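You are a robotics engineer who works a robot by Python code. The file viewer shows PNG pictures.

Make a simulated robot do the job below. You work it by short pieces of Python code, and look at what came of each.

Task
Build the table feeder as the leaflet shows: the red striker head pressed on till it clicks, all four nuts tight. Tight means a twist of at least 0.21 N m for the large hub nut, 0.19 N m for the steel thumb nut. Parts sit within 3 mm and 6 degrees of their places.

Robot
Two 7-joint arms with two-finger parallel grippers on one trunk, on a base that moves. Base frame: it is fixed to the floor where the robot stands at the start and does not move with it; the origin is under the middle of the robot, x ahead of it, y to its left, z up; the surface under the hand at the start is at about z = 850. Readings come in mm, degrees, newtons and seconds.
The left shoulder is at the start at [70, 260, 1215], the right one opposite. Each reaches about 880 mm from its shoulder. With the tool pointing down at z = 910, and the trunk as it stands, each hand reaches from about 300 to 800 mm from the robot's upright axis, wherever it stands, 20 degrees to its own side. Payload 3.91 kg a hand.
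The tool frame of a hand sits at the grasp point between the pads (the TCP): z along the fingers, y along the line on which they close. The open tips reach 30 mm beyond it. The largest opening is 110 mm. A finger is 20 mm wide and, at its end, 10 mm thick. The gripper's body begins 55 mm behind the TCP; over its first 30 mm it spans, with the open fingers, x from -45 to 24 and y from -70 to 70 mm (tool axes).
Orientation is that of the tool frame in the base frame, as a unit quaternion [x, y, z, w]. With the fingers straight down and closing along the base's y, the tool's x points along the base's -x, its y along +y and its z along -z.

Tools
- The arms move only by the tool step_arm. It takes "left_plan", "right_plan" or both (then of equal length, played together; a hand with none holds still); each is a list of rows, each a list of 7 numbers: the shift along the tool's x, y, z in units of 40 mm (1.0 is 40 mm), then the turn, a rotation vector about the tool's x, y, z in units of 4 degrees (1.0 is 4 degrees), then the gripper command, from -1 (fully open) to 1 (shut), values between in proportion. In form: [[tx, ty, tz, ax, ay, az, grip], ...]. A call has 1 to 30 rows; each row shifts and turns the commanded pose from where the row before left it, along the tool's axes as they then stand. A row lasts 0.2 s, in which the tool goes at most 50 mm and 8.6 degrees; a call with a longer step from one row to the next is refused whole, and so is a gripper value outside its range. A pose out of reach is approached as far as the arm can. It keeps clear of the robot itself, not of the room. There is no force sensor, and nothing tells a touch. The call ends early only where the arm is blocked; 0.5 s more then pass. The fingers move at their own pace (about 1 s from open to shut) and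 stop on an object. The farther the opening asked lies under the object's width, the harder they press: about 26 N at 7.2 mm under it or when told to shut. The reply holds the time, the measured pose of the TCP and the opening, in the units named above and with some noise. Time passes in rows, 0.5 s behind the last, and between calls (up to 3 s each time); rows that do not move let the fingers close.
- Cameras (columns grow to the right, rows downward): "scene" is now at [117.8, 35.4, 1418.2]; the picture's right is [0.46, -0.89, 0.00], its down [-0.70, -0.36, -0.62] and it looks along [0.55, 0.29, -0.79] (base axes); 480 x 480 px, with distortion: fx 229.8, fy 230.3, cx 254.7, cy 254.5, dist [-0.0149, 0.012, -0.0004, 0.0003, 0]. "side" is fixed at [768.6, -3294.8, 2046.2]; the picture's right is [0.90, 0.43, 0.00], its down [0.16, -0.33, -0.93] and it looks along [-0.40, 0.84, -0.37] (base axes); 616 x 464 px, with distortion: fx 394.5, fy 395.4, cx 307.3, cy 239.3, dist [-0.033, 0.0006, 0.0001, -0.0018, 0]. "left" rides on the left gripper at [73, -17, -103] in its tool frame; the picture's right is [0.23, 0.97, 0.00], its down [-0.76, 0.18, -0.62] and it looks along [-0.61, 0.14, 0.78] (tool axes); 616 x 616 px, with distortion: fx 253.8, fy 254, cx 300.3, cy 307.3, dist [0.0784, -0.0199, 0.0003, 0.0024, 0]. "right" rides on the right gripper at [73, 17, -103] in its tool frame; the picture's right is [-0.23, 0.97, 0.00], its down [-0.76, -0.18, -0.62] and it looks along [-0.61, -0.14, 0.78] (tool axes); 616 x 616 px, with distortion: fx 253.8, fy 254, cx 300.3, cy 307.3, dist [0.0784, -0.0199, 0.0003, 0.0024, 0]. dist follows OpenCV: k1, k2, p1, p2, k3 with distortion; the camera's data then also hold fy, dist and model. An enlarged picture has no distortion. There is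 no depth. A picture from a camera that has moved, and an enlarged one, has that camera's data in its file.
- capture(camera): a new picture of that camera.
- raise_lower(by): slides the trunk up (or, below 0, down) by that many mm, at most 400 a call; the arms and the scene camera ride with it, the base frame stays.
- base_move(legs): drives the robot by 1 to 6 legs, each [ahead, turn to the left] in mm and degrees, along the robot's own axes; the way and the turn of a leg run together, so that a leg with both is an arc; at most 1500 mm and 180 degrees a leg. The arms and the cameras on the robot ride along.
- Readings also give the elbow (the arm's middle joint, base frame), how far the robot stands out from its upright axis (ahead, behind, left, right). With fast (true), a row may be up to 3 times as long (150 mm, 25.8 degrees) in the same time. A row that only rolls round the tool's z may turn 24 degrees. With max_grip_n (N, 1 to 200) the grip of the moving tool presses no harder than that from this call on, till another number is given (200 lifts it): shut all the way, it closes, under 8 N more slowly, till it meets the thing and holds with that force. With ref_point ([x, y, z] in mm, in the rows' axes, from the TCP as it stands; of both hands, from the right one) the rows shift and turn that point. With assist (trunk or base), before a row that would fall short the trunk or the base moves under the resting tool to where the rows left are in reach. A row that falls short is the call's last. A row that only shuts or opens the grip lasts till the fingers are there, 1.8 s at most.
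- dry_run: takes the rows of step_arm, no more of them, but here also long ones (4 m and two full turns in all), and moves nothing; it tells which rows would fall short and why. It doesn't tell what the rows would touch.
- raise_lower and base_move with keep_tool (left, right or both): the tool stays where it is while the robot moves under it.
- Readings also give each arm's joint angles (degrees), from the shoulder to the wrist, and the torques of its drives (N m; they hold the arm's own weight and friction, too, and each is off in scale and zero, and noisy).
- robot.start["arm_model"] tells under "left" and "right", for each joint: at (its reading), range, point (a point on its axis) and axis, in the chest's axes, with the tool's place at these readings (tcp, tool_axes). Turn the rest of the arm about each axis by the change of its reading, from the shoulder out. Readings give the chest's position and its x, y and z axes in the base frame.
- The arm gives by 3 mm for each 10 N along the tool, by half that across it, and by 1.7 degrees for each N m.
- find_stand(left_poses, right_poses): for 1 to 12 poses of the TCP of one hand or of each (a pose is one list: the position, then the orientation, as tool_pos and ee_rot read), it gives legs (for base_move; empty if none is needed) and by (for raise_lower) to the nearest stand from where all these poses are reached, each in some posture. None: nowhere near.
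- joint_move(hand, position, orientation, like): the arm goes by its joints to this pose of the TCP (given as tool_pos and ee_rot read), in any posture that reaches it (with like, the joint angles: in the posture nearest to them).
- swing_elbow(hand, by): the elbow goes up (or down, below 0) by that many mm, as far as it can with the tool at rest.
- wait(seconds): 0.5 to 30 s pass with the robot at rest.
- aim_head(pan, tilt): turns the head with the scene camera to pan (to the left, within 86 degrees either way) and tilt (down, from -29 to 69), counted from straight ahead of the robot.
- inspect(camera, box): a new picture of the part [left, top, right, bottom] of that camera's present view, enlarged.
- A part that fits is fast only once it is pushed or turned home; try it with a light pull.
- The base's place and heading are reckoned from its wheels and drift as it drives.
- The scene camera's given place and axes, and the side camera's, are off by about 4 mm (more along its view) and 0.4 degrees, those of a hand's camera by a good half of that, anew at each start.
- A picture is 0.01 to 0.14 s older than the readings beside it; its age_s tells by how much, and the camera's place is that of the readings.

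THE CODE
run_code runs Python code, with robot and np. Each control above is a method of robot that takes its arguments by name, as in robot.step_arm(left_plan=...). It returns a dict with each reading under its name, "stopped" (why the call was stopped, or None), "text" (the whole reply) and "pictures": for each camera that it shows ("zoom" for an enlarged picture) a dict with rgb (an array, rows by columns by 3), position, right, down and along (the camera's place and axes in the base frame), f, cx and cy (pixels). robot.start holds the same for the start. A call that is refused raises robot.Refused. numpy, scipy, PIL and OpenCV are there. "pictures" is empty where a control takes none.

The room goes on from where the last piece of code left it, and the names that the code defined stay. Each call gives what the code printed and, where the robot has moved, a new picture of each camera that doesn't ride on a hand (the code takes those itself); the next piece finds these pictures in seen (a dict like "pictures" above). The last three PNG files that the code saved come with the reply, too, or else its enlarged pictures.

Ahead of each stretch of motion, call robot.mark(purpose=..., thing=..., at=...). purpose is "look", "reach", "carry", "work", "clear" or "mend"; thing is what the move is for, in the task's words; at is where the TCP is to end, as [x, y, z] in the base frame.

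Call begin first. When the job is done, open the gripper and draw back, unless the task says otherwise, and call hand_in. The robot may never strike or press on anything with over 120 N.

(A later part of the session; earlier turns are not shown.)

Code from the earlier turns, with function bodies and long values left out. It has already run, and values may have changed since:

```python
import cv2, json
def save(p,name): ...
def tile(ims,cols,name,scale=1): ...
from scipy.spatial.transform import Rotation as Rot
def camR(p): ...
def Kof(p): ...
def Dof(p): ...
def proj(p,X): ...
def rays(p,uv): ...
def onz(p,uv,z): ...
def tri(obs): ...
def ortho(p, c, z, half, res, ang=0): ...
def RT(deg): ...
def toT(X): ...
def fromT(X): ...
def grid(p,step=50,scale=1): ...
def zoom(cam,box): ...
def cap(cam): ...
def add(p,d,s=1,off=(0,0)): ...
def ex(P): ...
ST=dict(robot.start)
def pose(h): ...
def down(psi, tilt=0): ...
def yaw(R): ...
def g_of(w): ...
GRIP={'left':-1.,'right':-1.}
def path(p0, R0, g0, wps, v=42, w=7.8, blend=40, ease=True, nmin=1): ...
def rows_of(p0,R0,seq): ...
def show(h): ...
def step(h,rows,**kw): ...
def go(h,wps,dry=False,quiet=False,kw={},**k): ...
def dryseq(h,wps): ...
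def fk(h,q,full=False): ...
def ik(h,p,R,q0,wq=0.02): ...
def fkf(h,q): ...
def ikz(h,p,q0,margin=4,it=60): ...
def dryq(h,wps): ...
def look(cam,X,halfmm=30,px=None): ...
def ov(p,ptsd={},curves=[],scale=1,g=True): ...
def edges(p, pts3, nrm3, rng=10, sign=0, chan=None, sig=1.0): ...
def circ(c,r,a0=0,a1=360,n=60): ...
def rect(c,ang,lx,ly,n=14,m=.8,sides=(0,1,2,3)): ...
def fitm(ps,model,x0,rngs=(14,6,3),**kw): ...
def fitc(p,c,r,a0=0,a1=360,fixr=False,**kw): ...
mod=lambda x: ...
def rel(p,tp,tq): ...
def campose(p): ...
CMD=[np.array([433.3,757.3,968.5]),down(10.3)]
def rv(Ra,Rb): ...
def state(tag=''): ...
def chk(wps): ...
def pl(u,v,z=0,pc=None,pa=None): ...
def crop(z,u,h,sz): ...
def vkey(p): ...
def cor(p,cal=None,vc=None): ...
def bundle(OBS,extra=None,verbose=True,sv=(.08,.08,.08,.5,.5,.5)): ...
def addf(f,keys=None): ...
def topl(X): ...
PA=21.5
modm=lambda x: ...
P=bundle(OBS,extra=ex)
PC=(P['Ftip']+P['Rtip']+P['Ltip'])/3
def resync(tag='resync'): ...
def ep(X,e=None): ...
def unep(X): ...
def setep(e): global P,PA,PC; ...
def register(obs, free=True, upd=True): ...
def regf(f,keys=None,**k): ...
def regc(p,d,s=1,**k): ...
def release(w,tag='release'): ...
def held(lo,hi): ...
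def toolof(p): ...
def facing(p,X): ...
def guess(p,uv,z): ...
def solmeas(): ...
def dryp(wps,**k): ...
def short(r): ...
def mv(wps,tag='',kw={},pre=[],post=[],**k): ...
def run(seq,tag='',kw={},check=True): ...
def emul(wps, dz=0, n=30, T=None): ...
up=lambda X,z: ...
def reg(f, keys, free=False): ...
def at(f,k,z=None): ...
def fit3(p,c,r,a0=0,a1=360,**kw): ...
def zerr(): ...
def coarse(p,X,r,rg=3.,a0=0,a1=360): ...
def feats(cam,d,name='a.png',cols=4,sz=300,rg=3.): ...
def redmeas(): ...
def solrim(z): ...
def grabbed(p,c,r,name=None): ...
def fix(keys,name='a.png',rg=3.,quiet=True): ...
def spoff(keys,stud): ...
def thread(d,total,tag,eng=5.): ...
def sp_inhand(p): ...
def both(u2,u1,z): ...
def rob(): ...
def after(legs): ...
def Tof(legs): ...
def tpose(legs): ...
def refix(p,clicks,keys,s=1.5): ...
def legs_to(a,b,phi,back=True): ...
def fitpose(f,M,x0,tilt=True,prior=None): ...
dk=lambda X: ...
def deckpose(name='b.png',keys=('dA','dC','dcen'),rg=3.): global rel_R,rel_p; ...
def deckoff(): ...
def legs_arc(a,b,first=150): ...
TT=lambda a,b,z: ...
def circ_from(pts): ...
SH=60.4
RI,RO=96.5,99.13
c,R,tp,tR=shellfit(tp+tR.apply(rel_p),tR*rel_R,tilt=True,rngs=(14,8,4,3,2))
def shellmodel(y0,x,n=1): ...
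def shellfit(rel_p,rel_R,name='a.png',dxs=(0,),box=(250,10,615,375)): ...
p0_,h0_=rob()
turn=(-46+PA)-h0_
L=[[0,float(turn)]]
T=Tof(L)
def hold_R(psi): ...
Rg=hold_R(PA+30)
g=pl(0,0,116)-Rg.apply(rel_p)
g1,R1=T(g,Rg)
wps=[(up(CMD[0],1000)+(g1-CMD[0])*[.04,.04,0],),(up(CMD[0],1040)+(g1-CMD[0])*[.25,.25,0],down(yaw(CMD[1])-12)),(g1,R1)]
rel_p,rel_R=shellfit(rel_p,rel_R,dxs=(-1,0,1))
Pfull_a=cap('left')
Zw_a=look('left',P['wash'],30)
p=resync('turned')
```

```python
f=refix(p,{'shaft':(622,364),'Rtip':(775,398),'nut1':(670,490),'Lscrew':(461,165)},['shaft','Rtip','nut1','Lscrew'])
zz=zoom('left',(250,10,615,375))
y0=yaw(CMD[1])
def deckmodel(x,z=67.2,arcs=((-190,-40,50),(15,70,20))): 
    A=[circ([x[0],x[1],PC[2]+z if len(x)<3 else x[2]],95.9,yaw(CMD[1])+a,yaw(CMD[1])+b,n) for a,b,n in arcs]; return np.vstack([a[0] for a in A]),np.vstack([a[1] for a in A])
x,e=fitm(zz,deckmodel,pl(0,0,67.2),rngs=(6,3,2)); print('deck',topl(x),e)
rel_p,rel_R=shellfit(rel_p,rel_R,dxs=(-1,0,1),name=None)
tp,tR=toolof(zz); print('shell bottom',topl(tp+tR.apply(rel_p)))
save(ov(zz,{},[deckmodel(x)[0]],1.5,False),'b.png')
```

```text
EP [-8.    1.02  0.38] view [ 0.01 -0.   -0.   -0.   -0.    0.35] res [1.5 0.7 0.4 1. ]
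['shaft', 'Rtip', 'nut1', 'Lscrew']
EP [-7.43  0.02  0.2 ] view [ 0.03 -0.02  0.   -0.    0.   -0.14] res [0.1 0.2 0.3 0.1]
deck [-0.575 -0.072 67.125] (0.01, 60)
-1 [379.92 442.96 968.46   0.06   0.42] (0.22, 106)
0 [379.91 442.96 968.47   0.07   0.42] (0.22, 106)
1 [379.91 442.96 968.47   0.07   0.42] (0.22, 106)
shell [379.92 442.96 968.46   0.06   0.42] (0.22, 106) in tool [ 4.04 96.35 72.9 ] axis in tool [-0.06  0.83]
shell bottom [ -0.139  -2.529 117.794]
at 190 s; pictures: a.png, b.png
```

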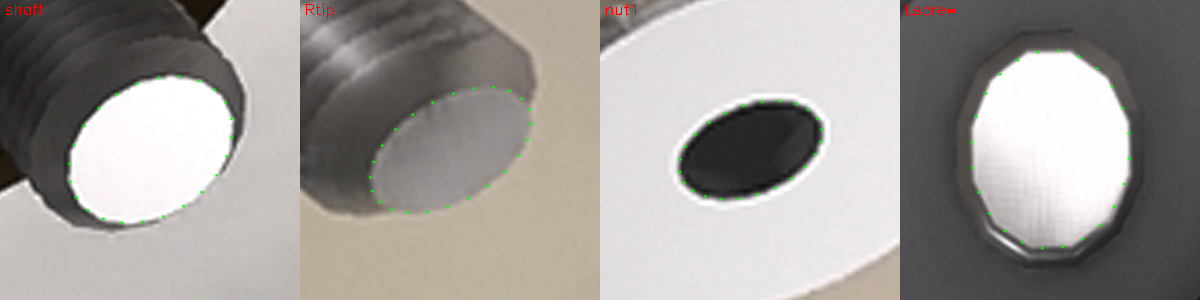

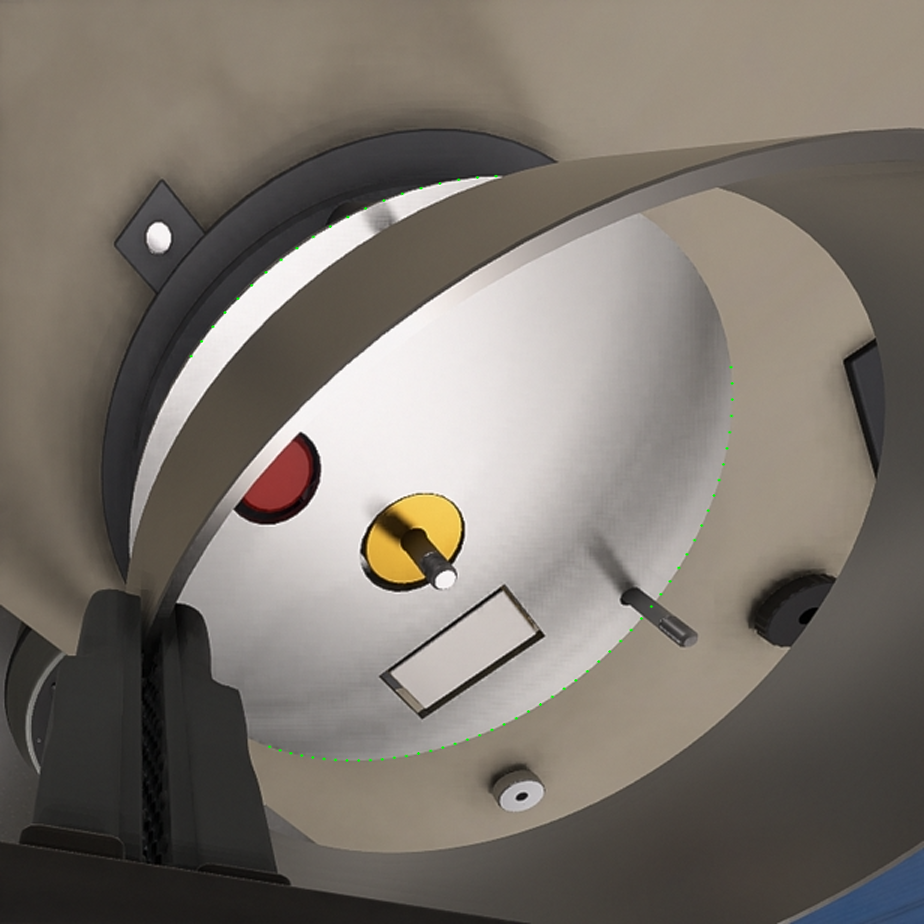

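```python
DC=pl(-0.55,0,67.15)
def level_to(tp,tR,target):
    # new commanded pose that levels the held part and puts its reference point on target
    ax=(tR*rel_R).apply([0,0,1.]); Q=Rot.from_rotvec(np.cross(ax,[0,0,1.]))
    tp_new=target-(Q*tR).apply(rel_p)
    return CMD[0]+(tp_new-tp),Q*CMD[1]
g,Rn=level_to(tp,tR,DC+[0,0,2.6])
robot.mark(purpose='carry',thing='steel shell',at=[float(x) for x in g-[0,0,44]])
p=mv([(g+[0,0,30],Rn),(g,Rn)],'shell hover',v=16,blend=10)
def shelloff(name='b.png'):
    global rel_p,rel_R,tp,tR
    f,_=fix(['shaft','Rtip'],rg=2.5,name=None)
    zz=zoom('left',(250,10,615,375))
    x,e=fitm(zz,lambda x:deckmodel(x,arcs=((-190,-25,70),)),DC,rngs=(3,2)); print('deck',topl(x),e)
    tp,tR=toolof(zz); b=tp+tR.apply(rel_p); print('shell bottom',topl(b),'tilt',np.round(np.degrees((tR*rel_R).apply([0,0,1.])@RT(PA))[:2],2))
    ax=(tR*rel_R).apply([0,0,1.]); xs=np.r_[b,np.degrees([-ax[1],ax[0]])]
    save(ov(zz,{},[shellmodel(yaw(tR),xs)[0][::3]],1.8,False),name)
    return x,b
x,b=shelloff()
```

```text
shell hover t 191.5 cmd [299.2 503.  990.4] 51.7 | read-cmd [-0.2  1.3  0.8] [-0.03  0.33  0.02] | cam-cmd [0.2 1.8 2.2] [0.06 0.16 0.  ] | w 2.1 
    q [37.2, 140.5, -112.4, 120.8, -21.4, 10.2, -35.7] tq [-8.0, 14.46, 3.15, -1.52, 0.26, 0.23, -0.09] chest z 1254.5
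shaft [379.32 446.65 947.5 ] d [-0.23  0.97] r 2.98 (0.13, 60) score 3.54
Rtip [448.4  389.54 950.67] d [ 1.8  -2.51] r 1.98 (0.29, 39) score 0.83

view [-0.   -0.   -0.01  0.08 -0.57  0.42] res [0.1]
deck [-0.449  1.01  68.255] (0.01, 68)
shell bottom [-0.363  1.778 70.707] tilt [ 0.12 -0.08]
at 191 s; pictures: scene, side, b.png
```

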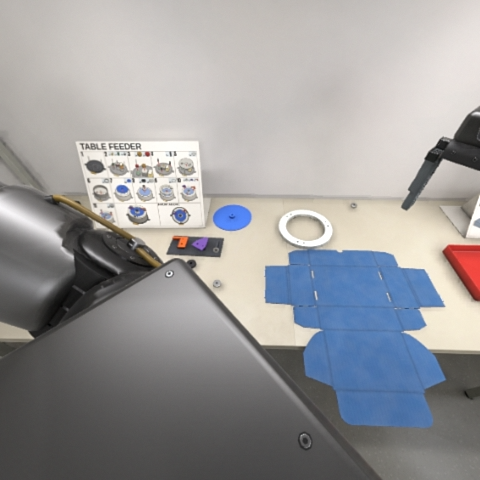

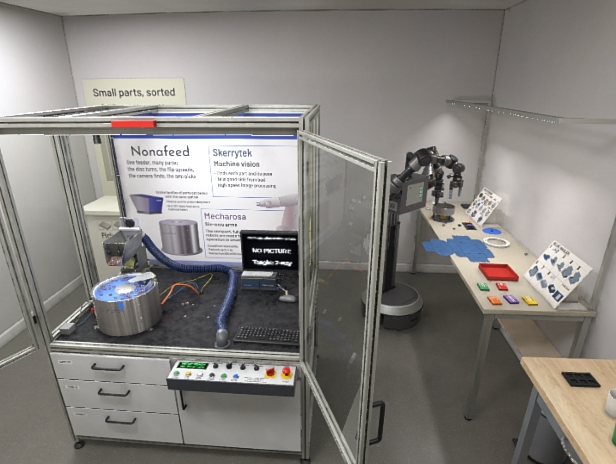

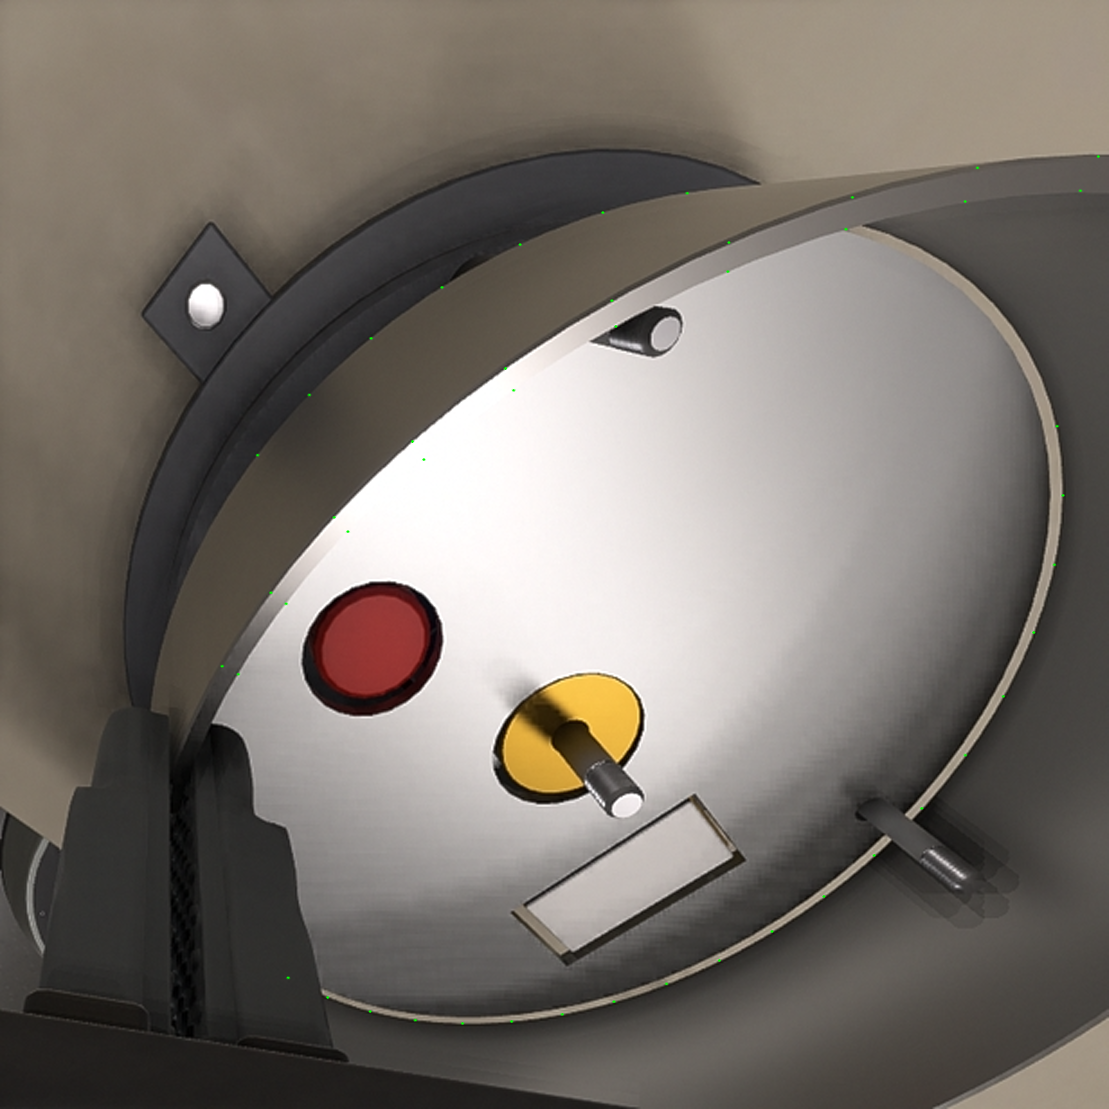

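```python
f,_=fix(['shaft','Ltip','Lscrew'],rg=2.5,name='a.png')
rel_p,rel_R=shellfit(rel_p,rel_R,name=None)
zz=zoom('left',(250,10,615,375)); tp,tR=toolof(zz)
x,e=fitm(zz,lambda x:deckmodel(x,arcs=((-190,-25,70),)),DC,rngs=(3,2)); print('deck',topl(x),e)
b=tp+tR.apply(rel_p); print('shell',topl(b),'diff',(x-b)@RT(PA))
xs,e=fitm(zz,lambda x:circ(x,RI,yaw(CMD[1])-190,yaw(CMD[1])-25,70),b,rngs=(3,2)); print('shell same arc',topl(xs),e,'diff',(x-xs)@RT(PA))
```

```text
view [-0.1  -0.01  0.09  0.34 -1.57 -0.77] res [0.4 0.5 0.5]
shell [378.39 445.88 920.39  -0.06   0.13] (0.24, 105) in tool [ 3.97 96.29 72.78] axis in tool [-0.06  0.83]
deck [-0.535 -0.128 67.207] (0.02, 69)
shell [-0.476  0.75  69.724] diff [-0.06  -0.878 -2.517]
shell same arc [-0.548 -0.093 69.199] (0.01, 69) diff [ 0.013 -0.035 -1.992]
at 191 s; pictures: a.png
```

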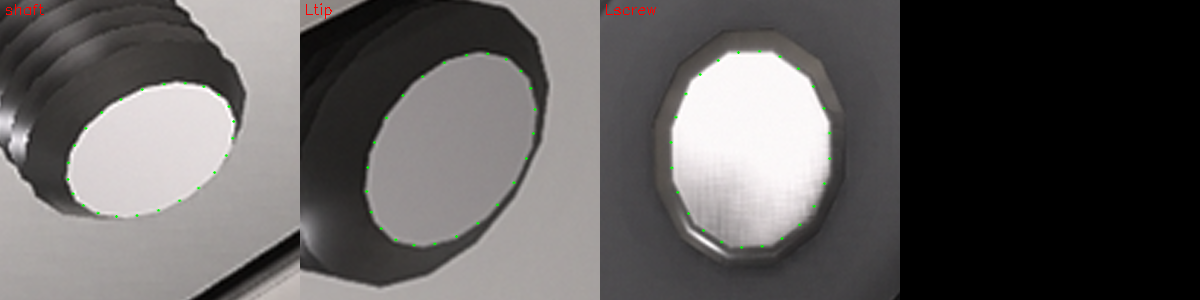

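```python
t0=CMD[0]+RT(PA)@np.array([0,-0.6,0])
robot.mark(purpose='carry',thing='steel shell',at=[float(x) for x in t0-[0,0,44]])
p=mv([(t0-[0,0,1],),(t0-[0,0,6.5],)],'shell start',v=3)
print('zerr',zerr())
f,_=fix(['shaft','Ltip','Lscrew'],rg=2.5,name=None)
rel_p2,rel_R2=shellfit(rel_p,rel_R,name='a.png')
tp,tR=toolof(cap('left')); print('shell',topl(tp+tR.apply(rel_p2)))
```

```text
shell start t 192.6 cmd [299.4 502.4 983.9] 51.7 | read-cmd [0.3 1.7 2.9] [0.02 0.23 0.02] | cam-cmd [-0.7  1.4  1.6] [ 0.08  0.23 -0.02] | w 2.1 
    q [37.9, 139.8, -113.1, 120.8, -21.2, 9.4, -35.7] tq [-9.71, 13.86, 3.19, -1.35, 0.08, 0.12, -0.03] chest z 1254.5
zerr 2.2560478388044203
view [-0.12 -0.07  0.06  0.81 -1.47  0.13] res [0.9 0.9 0.8]
shell [377.9  445.37 917.12  -0.21  -0.28] (0.25, 112) in tool [ 4.13 95.87 69.85] axis in tool [-0.2   0.41]
shell [-1.116  0.462 66.455]
at 193 s; pictures: scene, side, a.png
```

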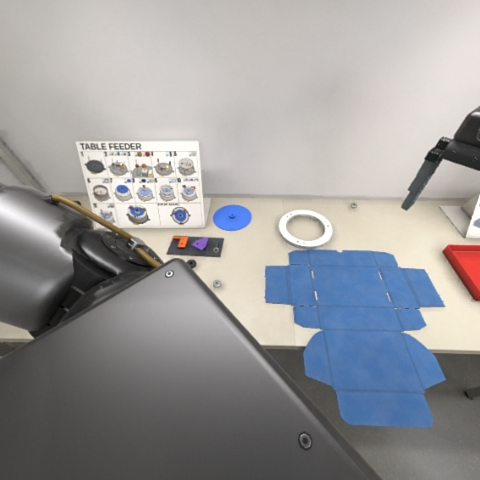

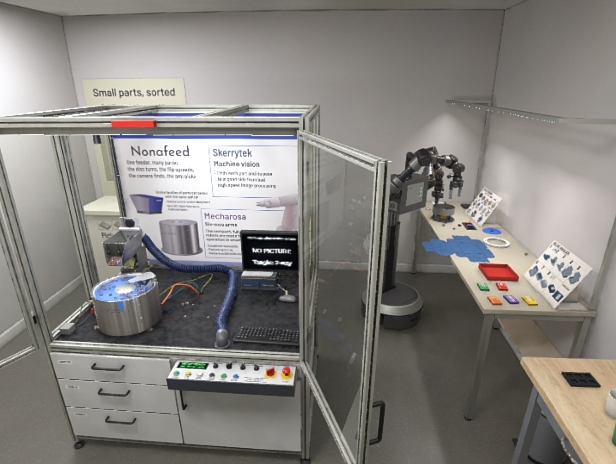

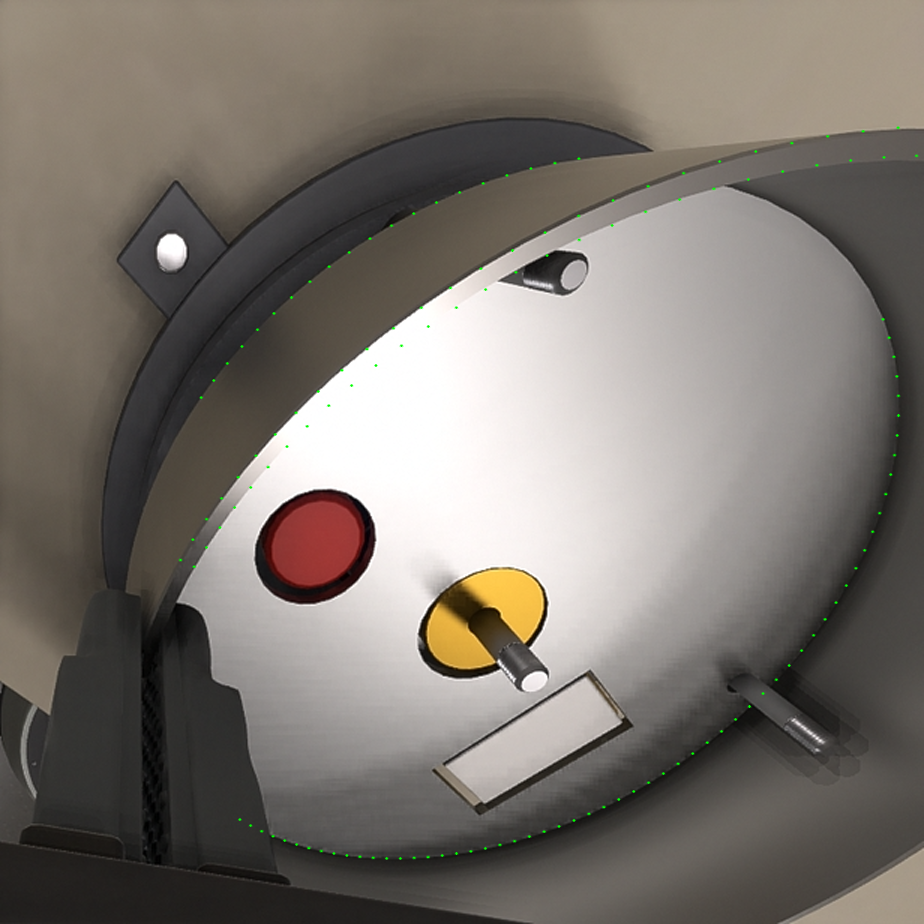

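```python
print('tool',topl(tp),'shell bottom',topl(tp+tR.apply(rel_p)))
dz=topl(tp)[2]-98.6
tgt=CMD[0]-[0,0,dz]
robot.mark(purpose='carry',thing='steel shell',at=[float(x) for x in tgt])
p=mv([(tgt,)],'shell down',v=9)
print('zerr',zerr())
f,(tp,tR)=fix(['shaft','Ltip','Lscrew'],rg=2.5,name=None)
print('tool',topl(tp),'shell bottom',topl(tp+tR.apply(rel_p)),'tilt',np.round(np.degrees((tR*rel_R).apply([0,0,1.])@RT(PA))[:2],2))
zz=zoom('left',(250,10,615,375)); b=tp+tR.apply(rel_p); ax=(tR*rel_R).apply([0,0,1.]); xs=np.r_[b,np.degrees([-ax[1],ax[0]])]
save(ov(zz,{},[shellmodel(yaw(tR),xs)[0][60::2]],1.8,False),'a.png')
```

```text
tool [-52.912  82.323 135.043] shell bottom [-1.036 -0.016 63.531]
shell down t 194.1 cmd [299.4 502.4 947.5] 51.7 | read-cmd [0.9 1.1 1.4] [0.02 0.23 0.02] | cam-cmd [-0.9  0.4  2.4] [0.04 0.21 0.01] | w 2.1 
    q [41.9, 135.3, -117.8, 119.0, -19.8, 5.5, -36.0] tq [-9.37, 14.56, 2.73, -0.49, 0.29, 0.1, -0.1] chest z 1254.5
zerr 1.9162762640316942
view [-0.07 -0.02  0.05  1.72 -0.67 -0.43] res [0.3 0.3 0.3]
tool [-52.352  81.892  98.814] shell bottom [-0.486 -0.399 27.24 ] tilt [ 0.18 -0.02]
at 194 s; pictures: scene, side, a.png
```

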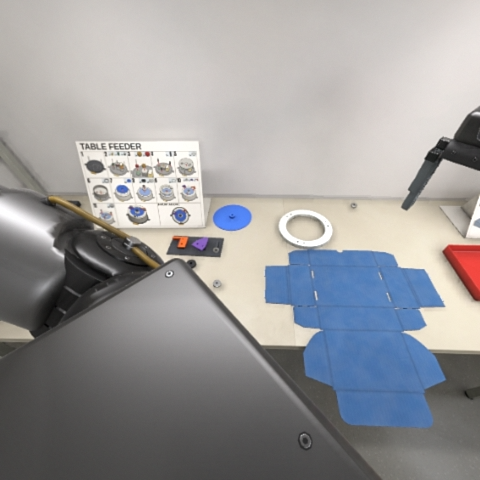

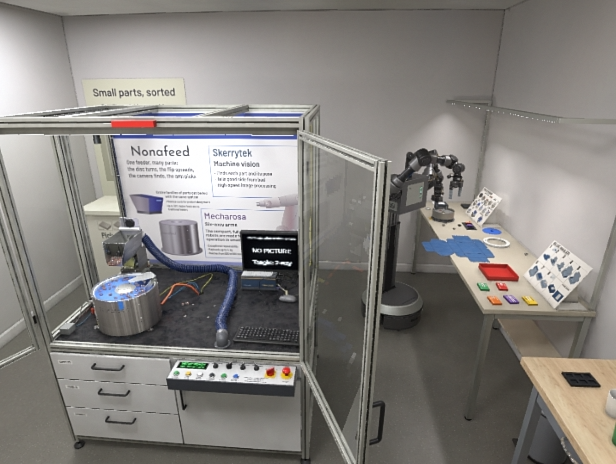

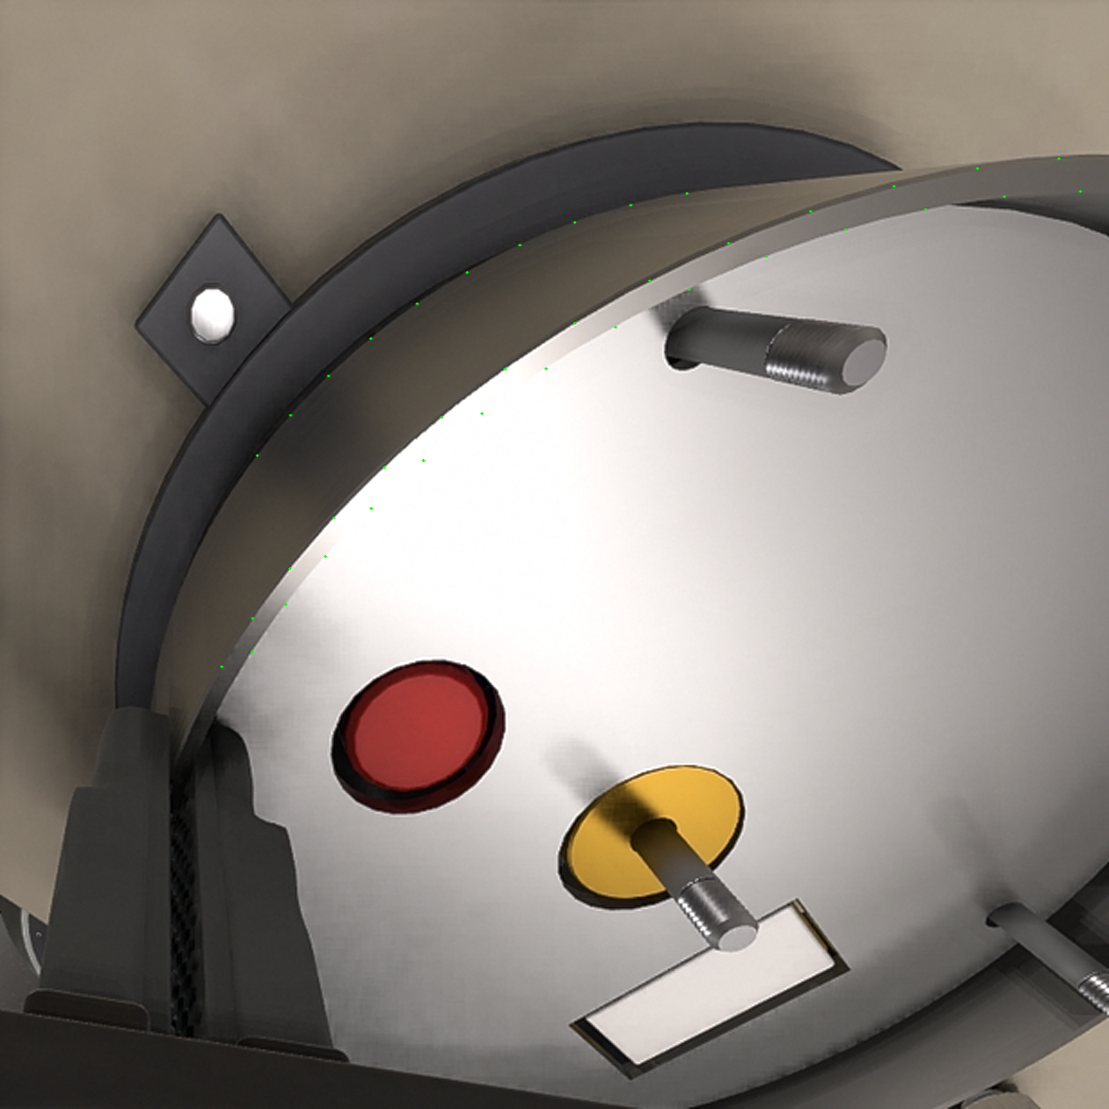

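```python
robot.mark(purpose='clear',thing='steel shell',at=[float(x) for x in CMD[0]])
release(22)
f,(tp,tR)=fix(['shaft','Ltip','Lscrew'],rg=2.5,name=None)
zz=zoom('left',(250,10,615,375))
xs=np.r_[pl(0,0,8),0,0]
save(ov(zz,{},[circ(pl(0,0,8),RO,n=90)[0],circ(pl(0,0,8+SH),RO,n=90)[0]],1.8,False),'a.png')
z=look('side',pl(0,0,50),150); save(ov(z,{},[],1.5,False),'b.png')
```

```text
release t 195.6 cmd [299.4 502.4 947.5] 51.7 | read-cmd [1.  0.9 0.2] [0.02 0.23 0.02] | cam-cmd [-1.4  0.2  1.5] [0.08 0.23 0.04] | w 22.2 
    q [42.0, 135.3, -118.0, 119.0, -19.7, 5.5, -36.1] tq [-8.0, 13.55, 2.08, -1.03, -0.06, 0.03, -0.11] chest z 1254.8
view [-0.1  -0.05  0.01  1.66 -1.03  0.32] res [0.5 0.4 0.5]
at 196 s; pictures: scene, side, a.png, b.png
```

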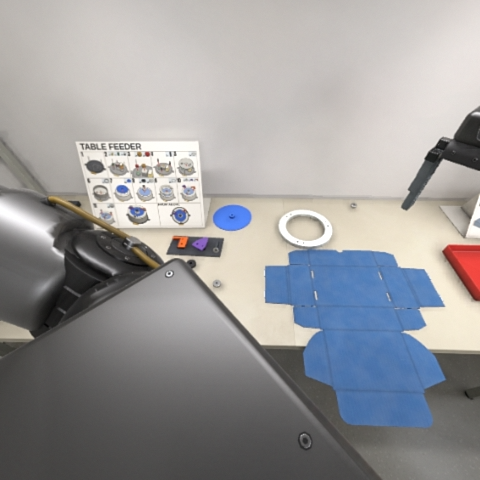

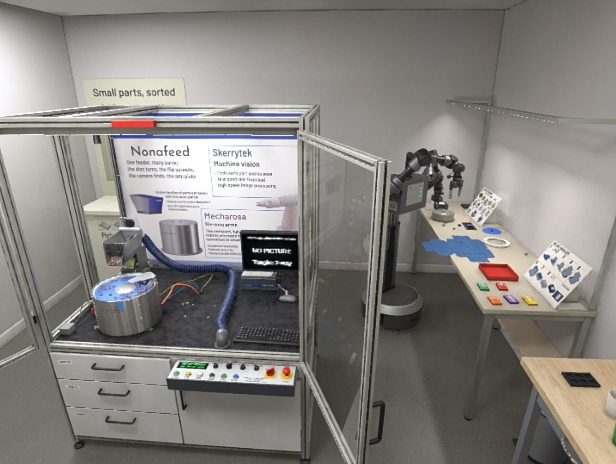

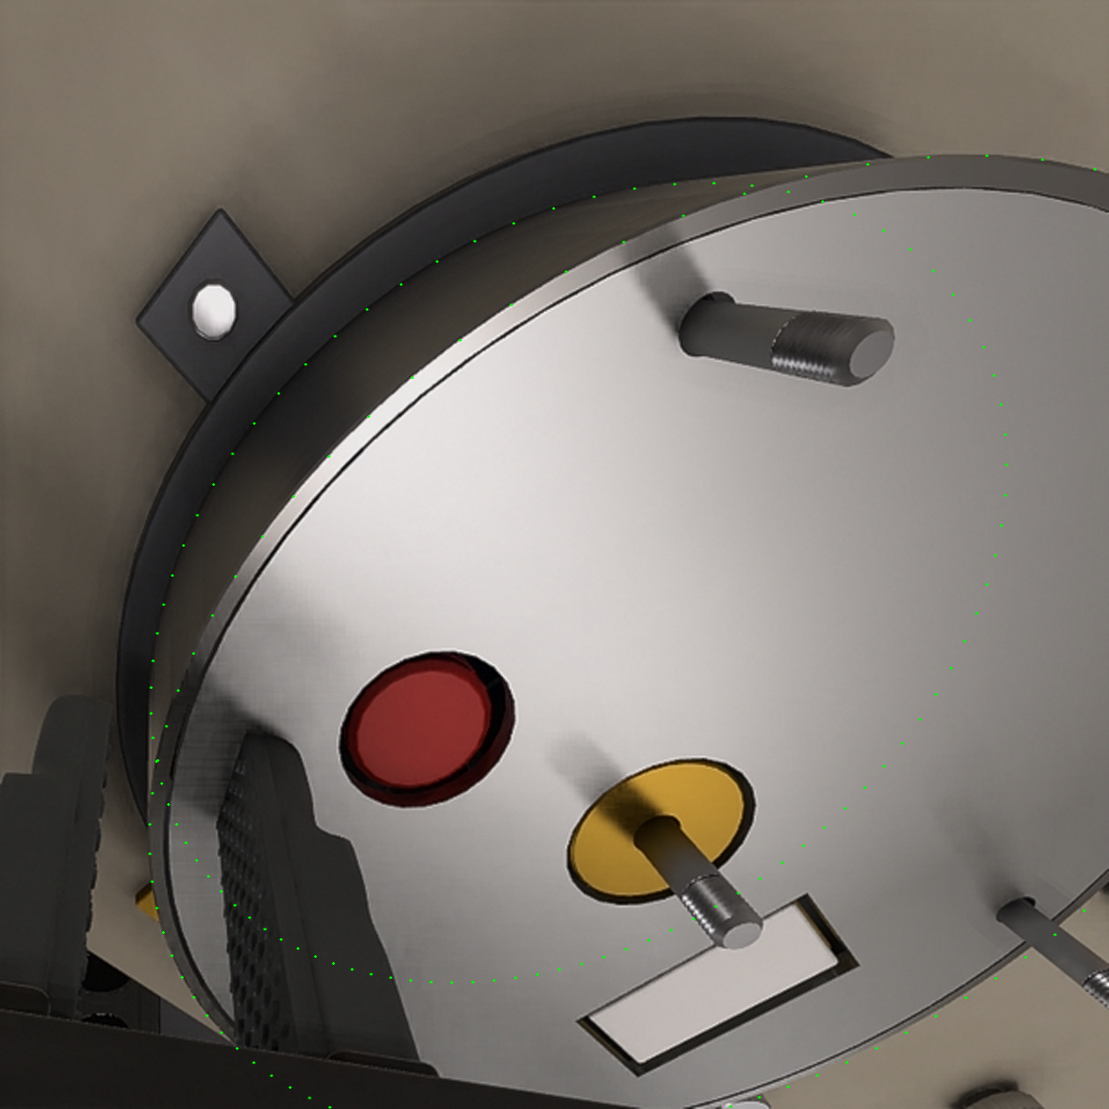

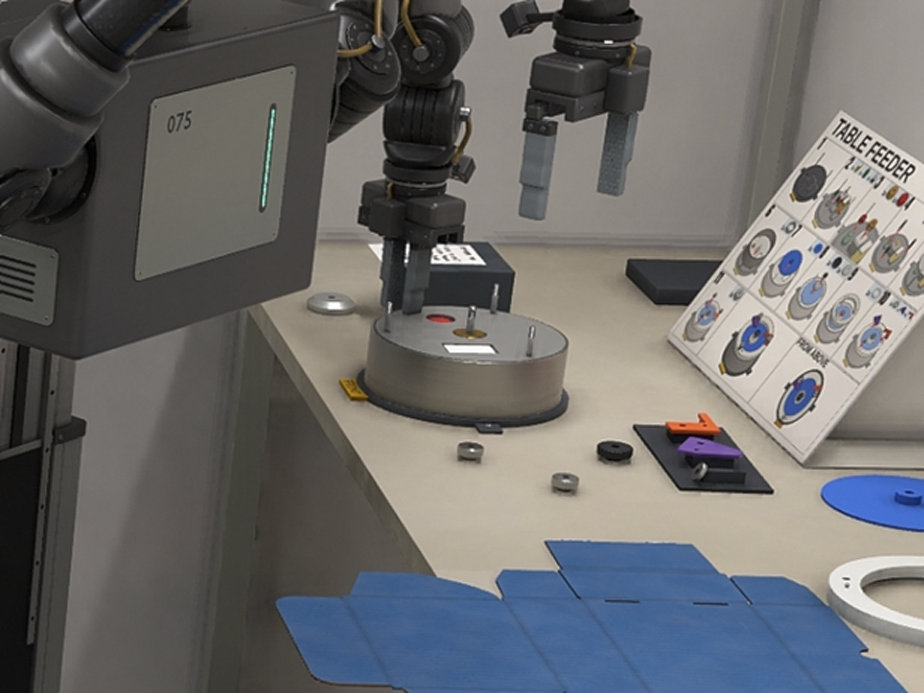

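```python
z=look('scene',P['disc'],90); save(ov(z,{'d':P['disc']},[],1.7),'a.png'); Zd=z
z=zoom('scene',[110,165,170,225]); save(cv2.resize(z['rgb'],None,fx=2,fy=2,interpolation=cv2.INTER_CUBIC),'b.png')
z=zoom('scene',[150,168,210,228]); save(cv2.resize(z['rgb'],None,fx=2,fy=2,interpolation=cv2.INTER_CUBIC),'c.png')
```

```text
at 196 s; pictures: a.png, b.png, c.png
```

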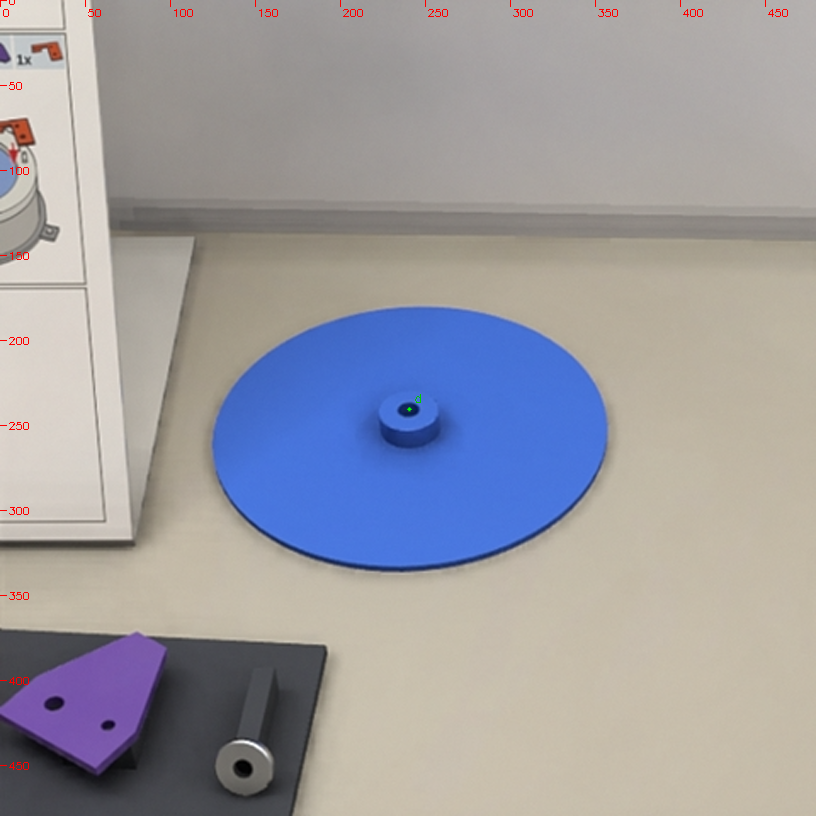

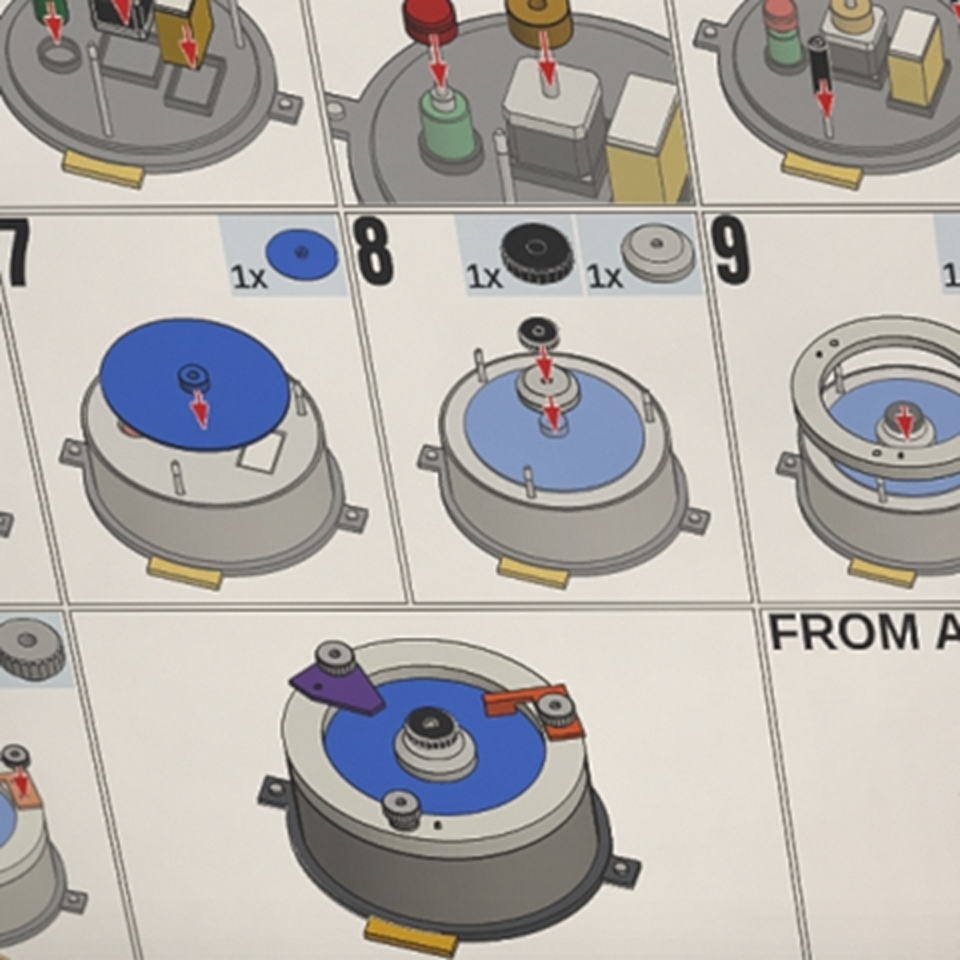

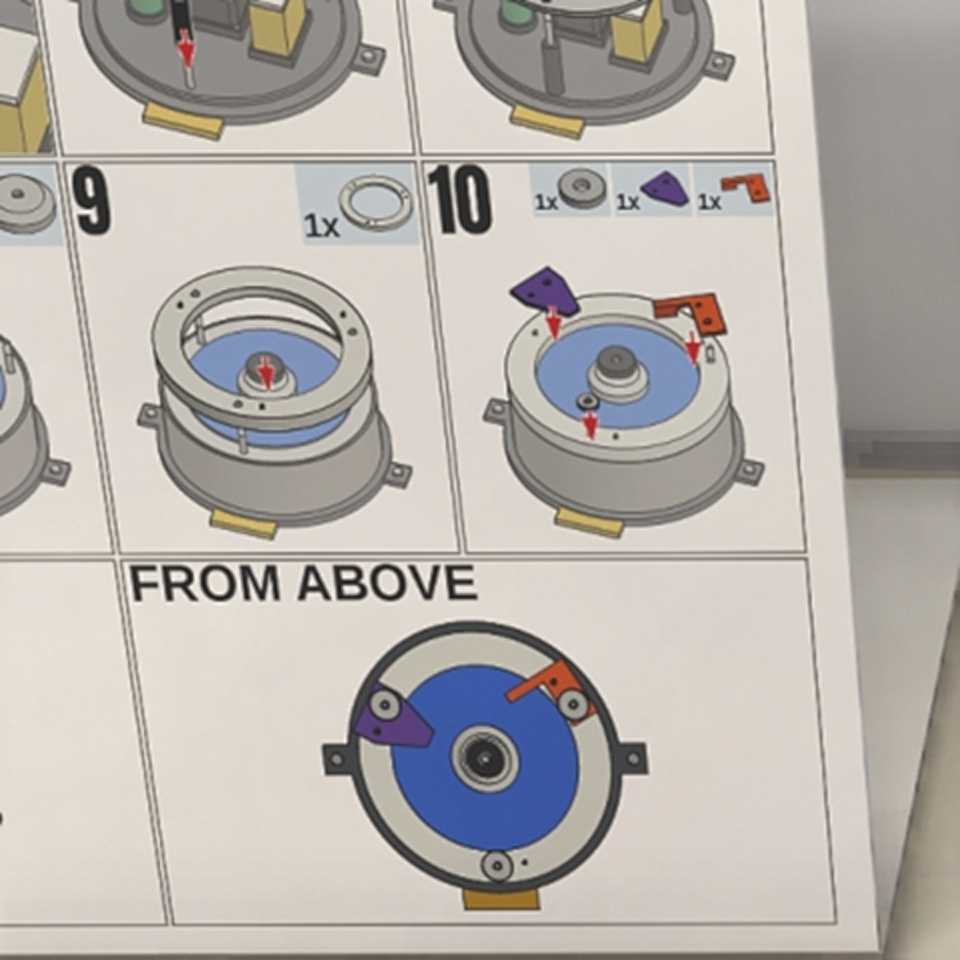

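```python
Dg=P['disc']
for psi in (-55,-35):
  wps=[(up(CMD[0],995),),(TT(690,30,1000),down(PA+psi*.6)),(up(Dg,935),down(PA+psi)),(up(Dg,883),),(up(Dg,990),),(TT(690,30,1000),down(PA+psi*.6)),(pl(0,0,150),down(PA)),(pl(0,0,98),)]
  for dz in (0,-30,-60): print(psi,dz,emul(wps,dz))
wps=[(up(CMD[0],995),),(pl(0,0,150),down(PA+10)),(pl(0,0,98),),(pl(0,0,150),),(up(P['cone'],990),down(PA+40)),(up(P['cone'],882),),(up(P['cone'],990),),(pl(0,0,150),down(PA+10)),(pl(0,0,98),)]
for dz in (0,-30,-60): print(dz,emul(wps,dz))
```

```text
-55 0 [3, 4](row 13: joint 1 at its end (1 is at the shoulder); short by 44.0 mm and 0.0 deg
-55 -30 [3](row 13: joint 1 at its end (1 is at the shoulder); short by 13.0 mm and 0.0 deg
-55 -60 ok
-35 0 [3, 4](row 13: joint 1 at its end (1 is at the shoulder); short by 44.0 mm and 0.0 deg
-35 -30 [3](row 13: joint 1 at its end (1 is at the shoulder); short by 13.0 mm and 0.0 deg
-35 -60 ok
0 ok
-30 ok
-60 ok
at 196 s; pictures: scene, side
```

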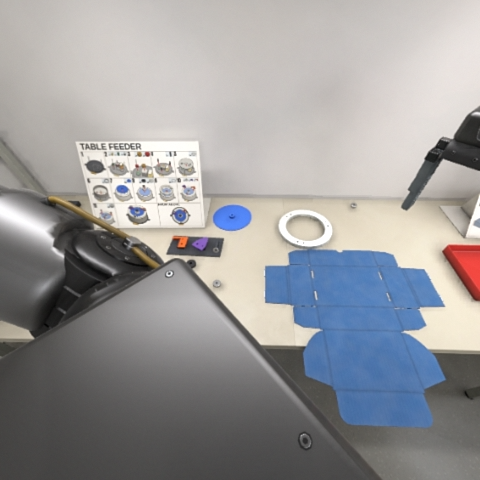

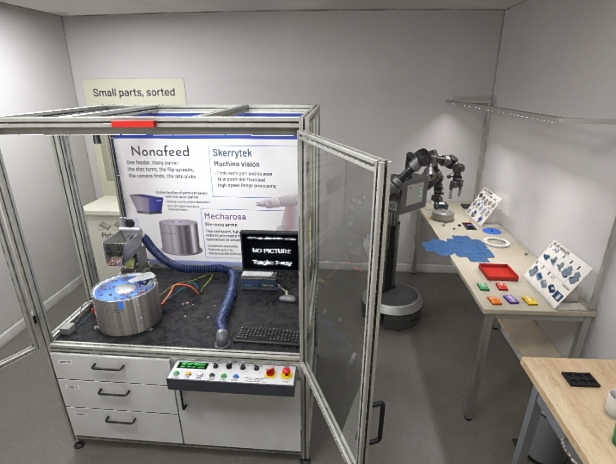

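```python
robot.mark(purpose='clear',thing='steel shell',at=[float(x) for x in up(CMD[0],995)])
wps=[(up(CMD[0],1000),),(TT(690,30,1005),down(PA-25),g_of(36)),(up(Dg,1000),down(PA-55),g_of(44))]
seq=path(CMD[0],CMD[1],GRIP['left'],wps,blend=30)
robot.mark(purpose='reach',thing='blue disc',at=[float(x) for x in up(Dg,884)])
p=run(seq,'over disc')
ST.update(robot.raise_lower(by=-62)); p=resync('trunk down')
gs=P['disc']
f=feats('left',{'disc':(gs,4.35)},rg=6,name='b.png')
save(ov(p,{'d':gs},[],1.5),'a.png')
```

```text
over disc t 199.7 cmd [ 821.8  287.4 1000. ] -33.3 | read-cmd [ 1.2  0.6 -0.8] [ 0.11 -0.03 -0.3 ] | cam-cmd [-0.   0.2 -0.1] [ 0.15 -0.16 -0.27] | w 44.5 
    q [-56.6, 133.4, 3.7, 68.8, -36.3, 39.9, -73.8] tq [19.64, 9.16, 2.78, -4.3, -0.05, -0.06, -0.02] chest z 1254.8
robot [84.2, -90.6, -24.8] T [  45. -115.] stop None
trunk down t 201.1 cmd [821.8 287.7 937.8] -33.5 | read-cmd [ 1.  -0.4  1. ] [-0.06  0.04 -0.06] | cam-cmd [-1.   0.4  0.8] [ 0.06 -0.04  0.06] | w 44.5 
    q [-56.5, 133.6, 3.3, 69.0, -35.9, 40.0, -73.5] tq [18.43, 9.31, 3.16, -4.94, -0.04, -0.04, -0.02] chest z 1193.0
disc [821.07 287.36 862.21] d [-0.77 -0.03] r 4.35 (0.02, 60) score 3.34
at 201 s; pictures: scene, side, b.png, a.png
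```

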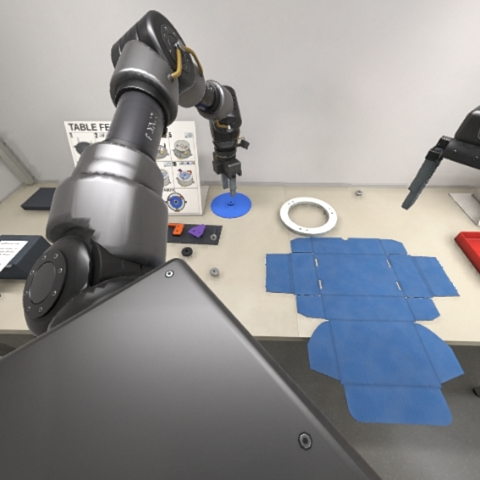

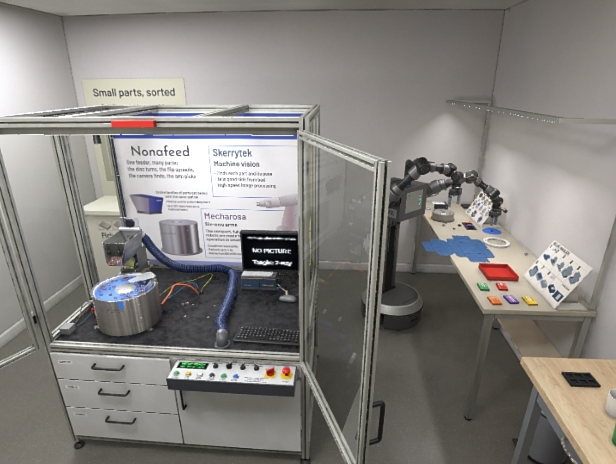

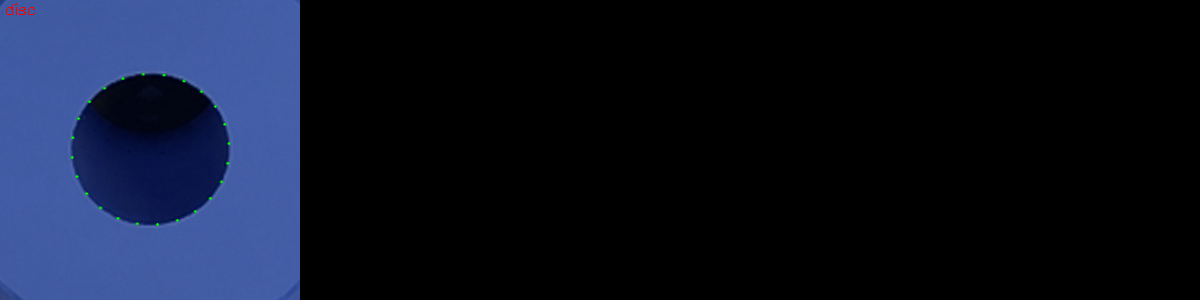

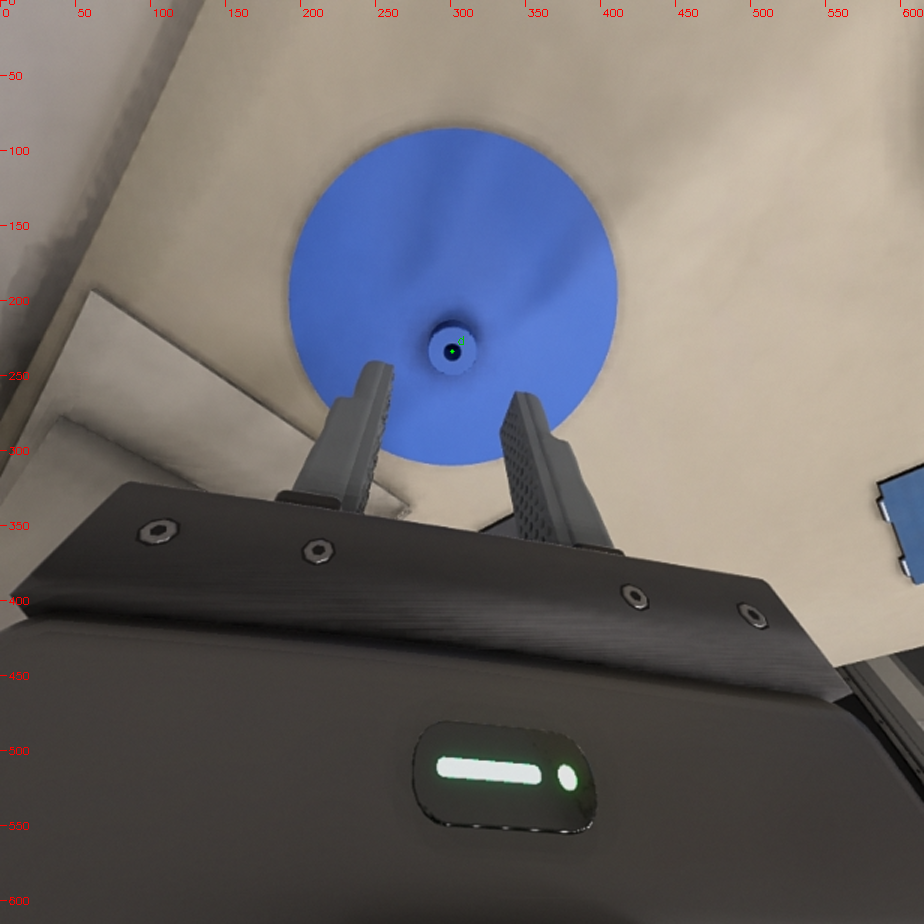

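```python
c=f['disc'][2]; z=look('left',c,22)
ch,rh,e=fitc(z,c,12,rngs=(14,6,3),a0=yaw(CMD[1])+70,a1=yaw(CMD[1])+290); print('hub',ch,rh,e)
x,e=fitm(z,lambda x:circ([c[0],c[1],x[0]],rh,yaw(CMD[1])-50,yaw(CMD[1])+50),[853],rngs=(14,6,3)); print('hub foot z',x,e); zf=x[0]
x2,e=fitm(z,lambda x:circ([c[0],c[1],x[0]],4.35,yaw(CMD[1])+140,yaw(CMD[1])+220),[851],rngs=(10,6,3)); print('hole bottom z',x2,e)
z2=look('left',c,95); x,e=fitm(z2,lambda x:circ([c[0],c[1],x[0]],x[1],yaw(CMD[1])+75,yaw(CMD[1])+285),[zf,79],rngs=(14,6,3)); print('rim',x,e); RD=x[1]
save(ov(z,{},[circ(ch,rh)[0],circ(up(c,zf),rh)[0]],1.5,False),'a.png')
Dg=c.copy(); print(toolof(z)[0]-CMD[0])
```

```text
hub [821.081 287.369 862.206] 11.426885753017936 (0.12, 59)
hub foot z [851.202] (0.89, 49)
hole bottom z [849.358] (0.02, 60)
rim [851.7    78.005] (0.29, 47)
[-0.984  0.436  0.827]
at 201 s; pictures: a.png
```

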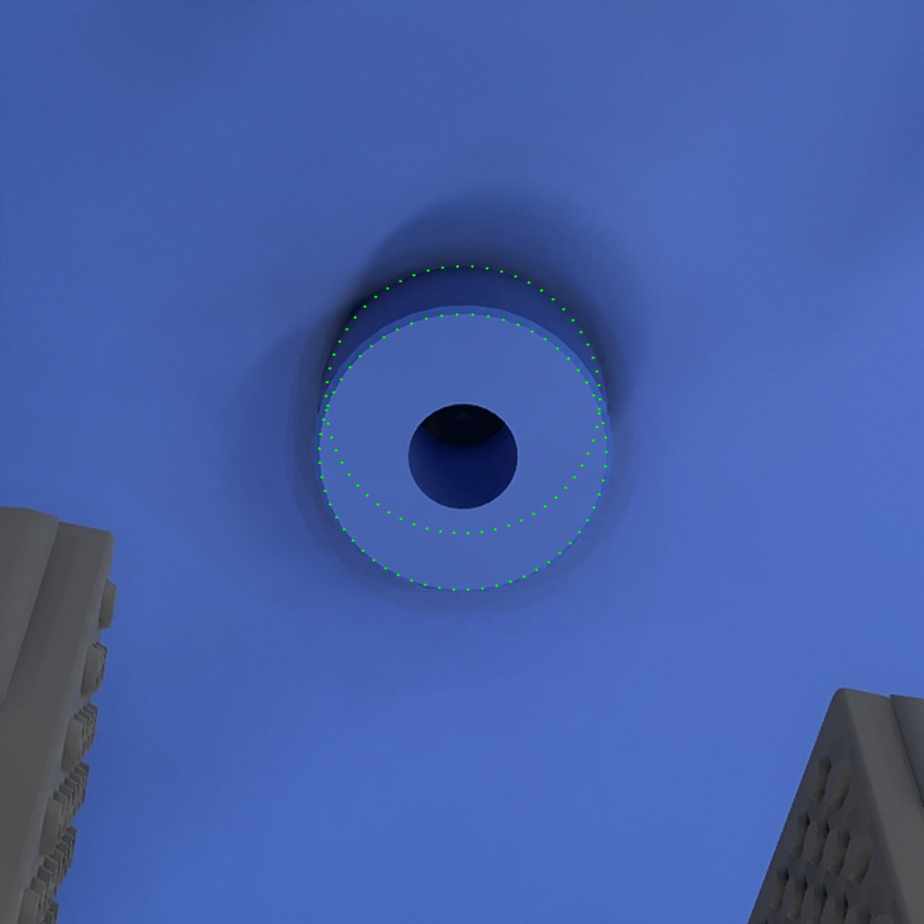

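```python
g=up(Dg,884.0)-np.array([-.3,.1,0])
robot.mark(purpose='reach',thing='blue disc',at=[float(x) for x in g])
p=mv([(up(g,900),None,g_of(38)),(g,None,g_of(36))],'disc down',v=22,blend=10)
z=look('left',Dg,22); c0,_=coarse(z,Dg,4.35,3); c1,r1,e=fitc(z,c0,4.35,rngs=(5,3)); tp,tR=toolof(z); print(c1,r1,e,tR.inv().apply(c1-tp))
z2=cap('left'); x,e=fitm(z2,lambda x:circ(x,78.0,0,360,90),up(c1,851.7),rngs=(5,3,2)); print('rim',x,e,tR.inv().apply(x-tp))
save(z2['rgb'],'a.png')
```

```text
disc down t 202.7 cmd [821.4 287.3 884. ] -33.5 | read-cmd [0.5 0.3 0.8] [-0.14  0.19  0.09] | cam-cmd [-0.8  0.   0.8] [-0.06  0.1   0.11] | w 36.2 
    q [-64.5, 132.5, 6.2, 67.0, -31.4, 37.2, -71.4] tq [18.47, 7.14, 2.98, -4.73, -0.02, 0.08, -0.15] chest z 1193.0
[821.618 286.351 862.206] 4.338310439905843 (0.02, 60) [ 1.438  0.243 22.563]
rim [821.227 286.661 851.03 ] (0.01, 71) [ 0.956  0.215 33.741]
at 203 s; pictures: scene, side, a.png
```

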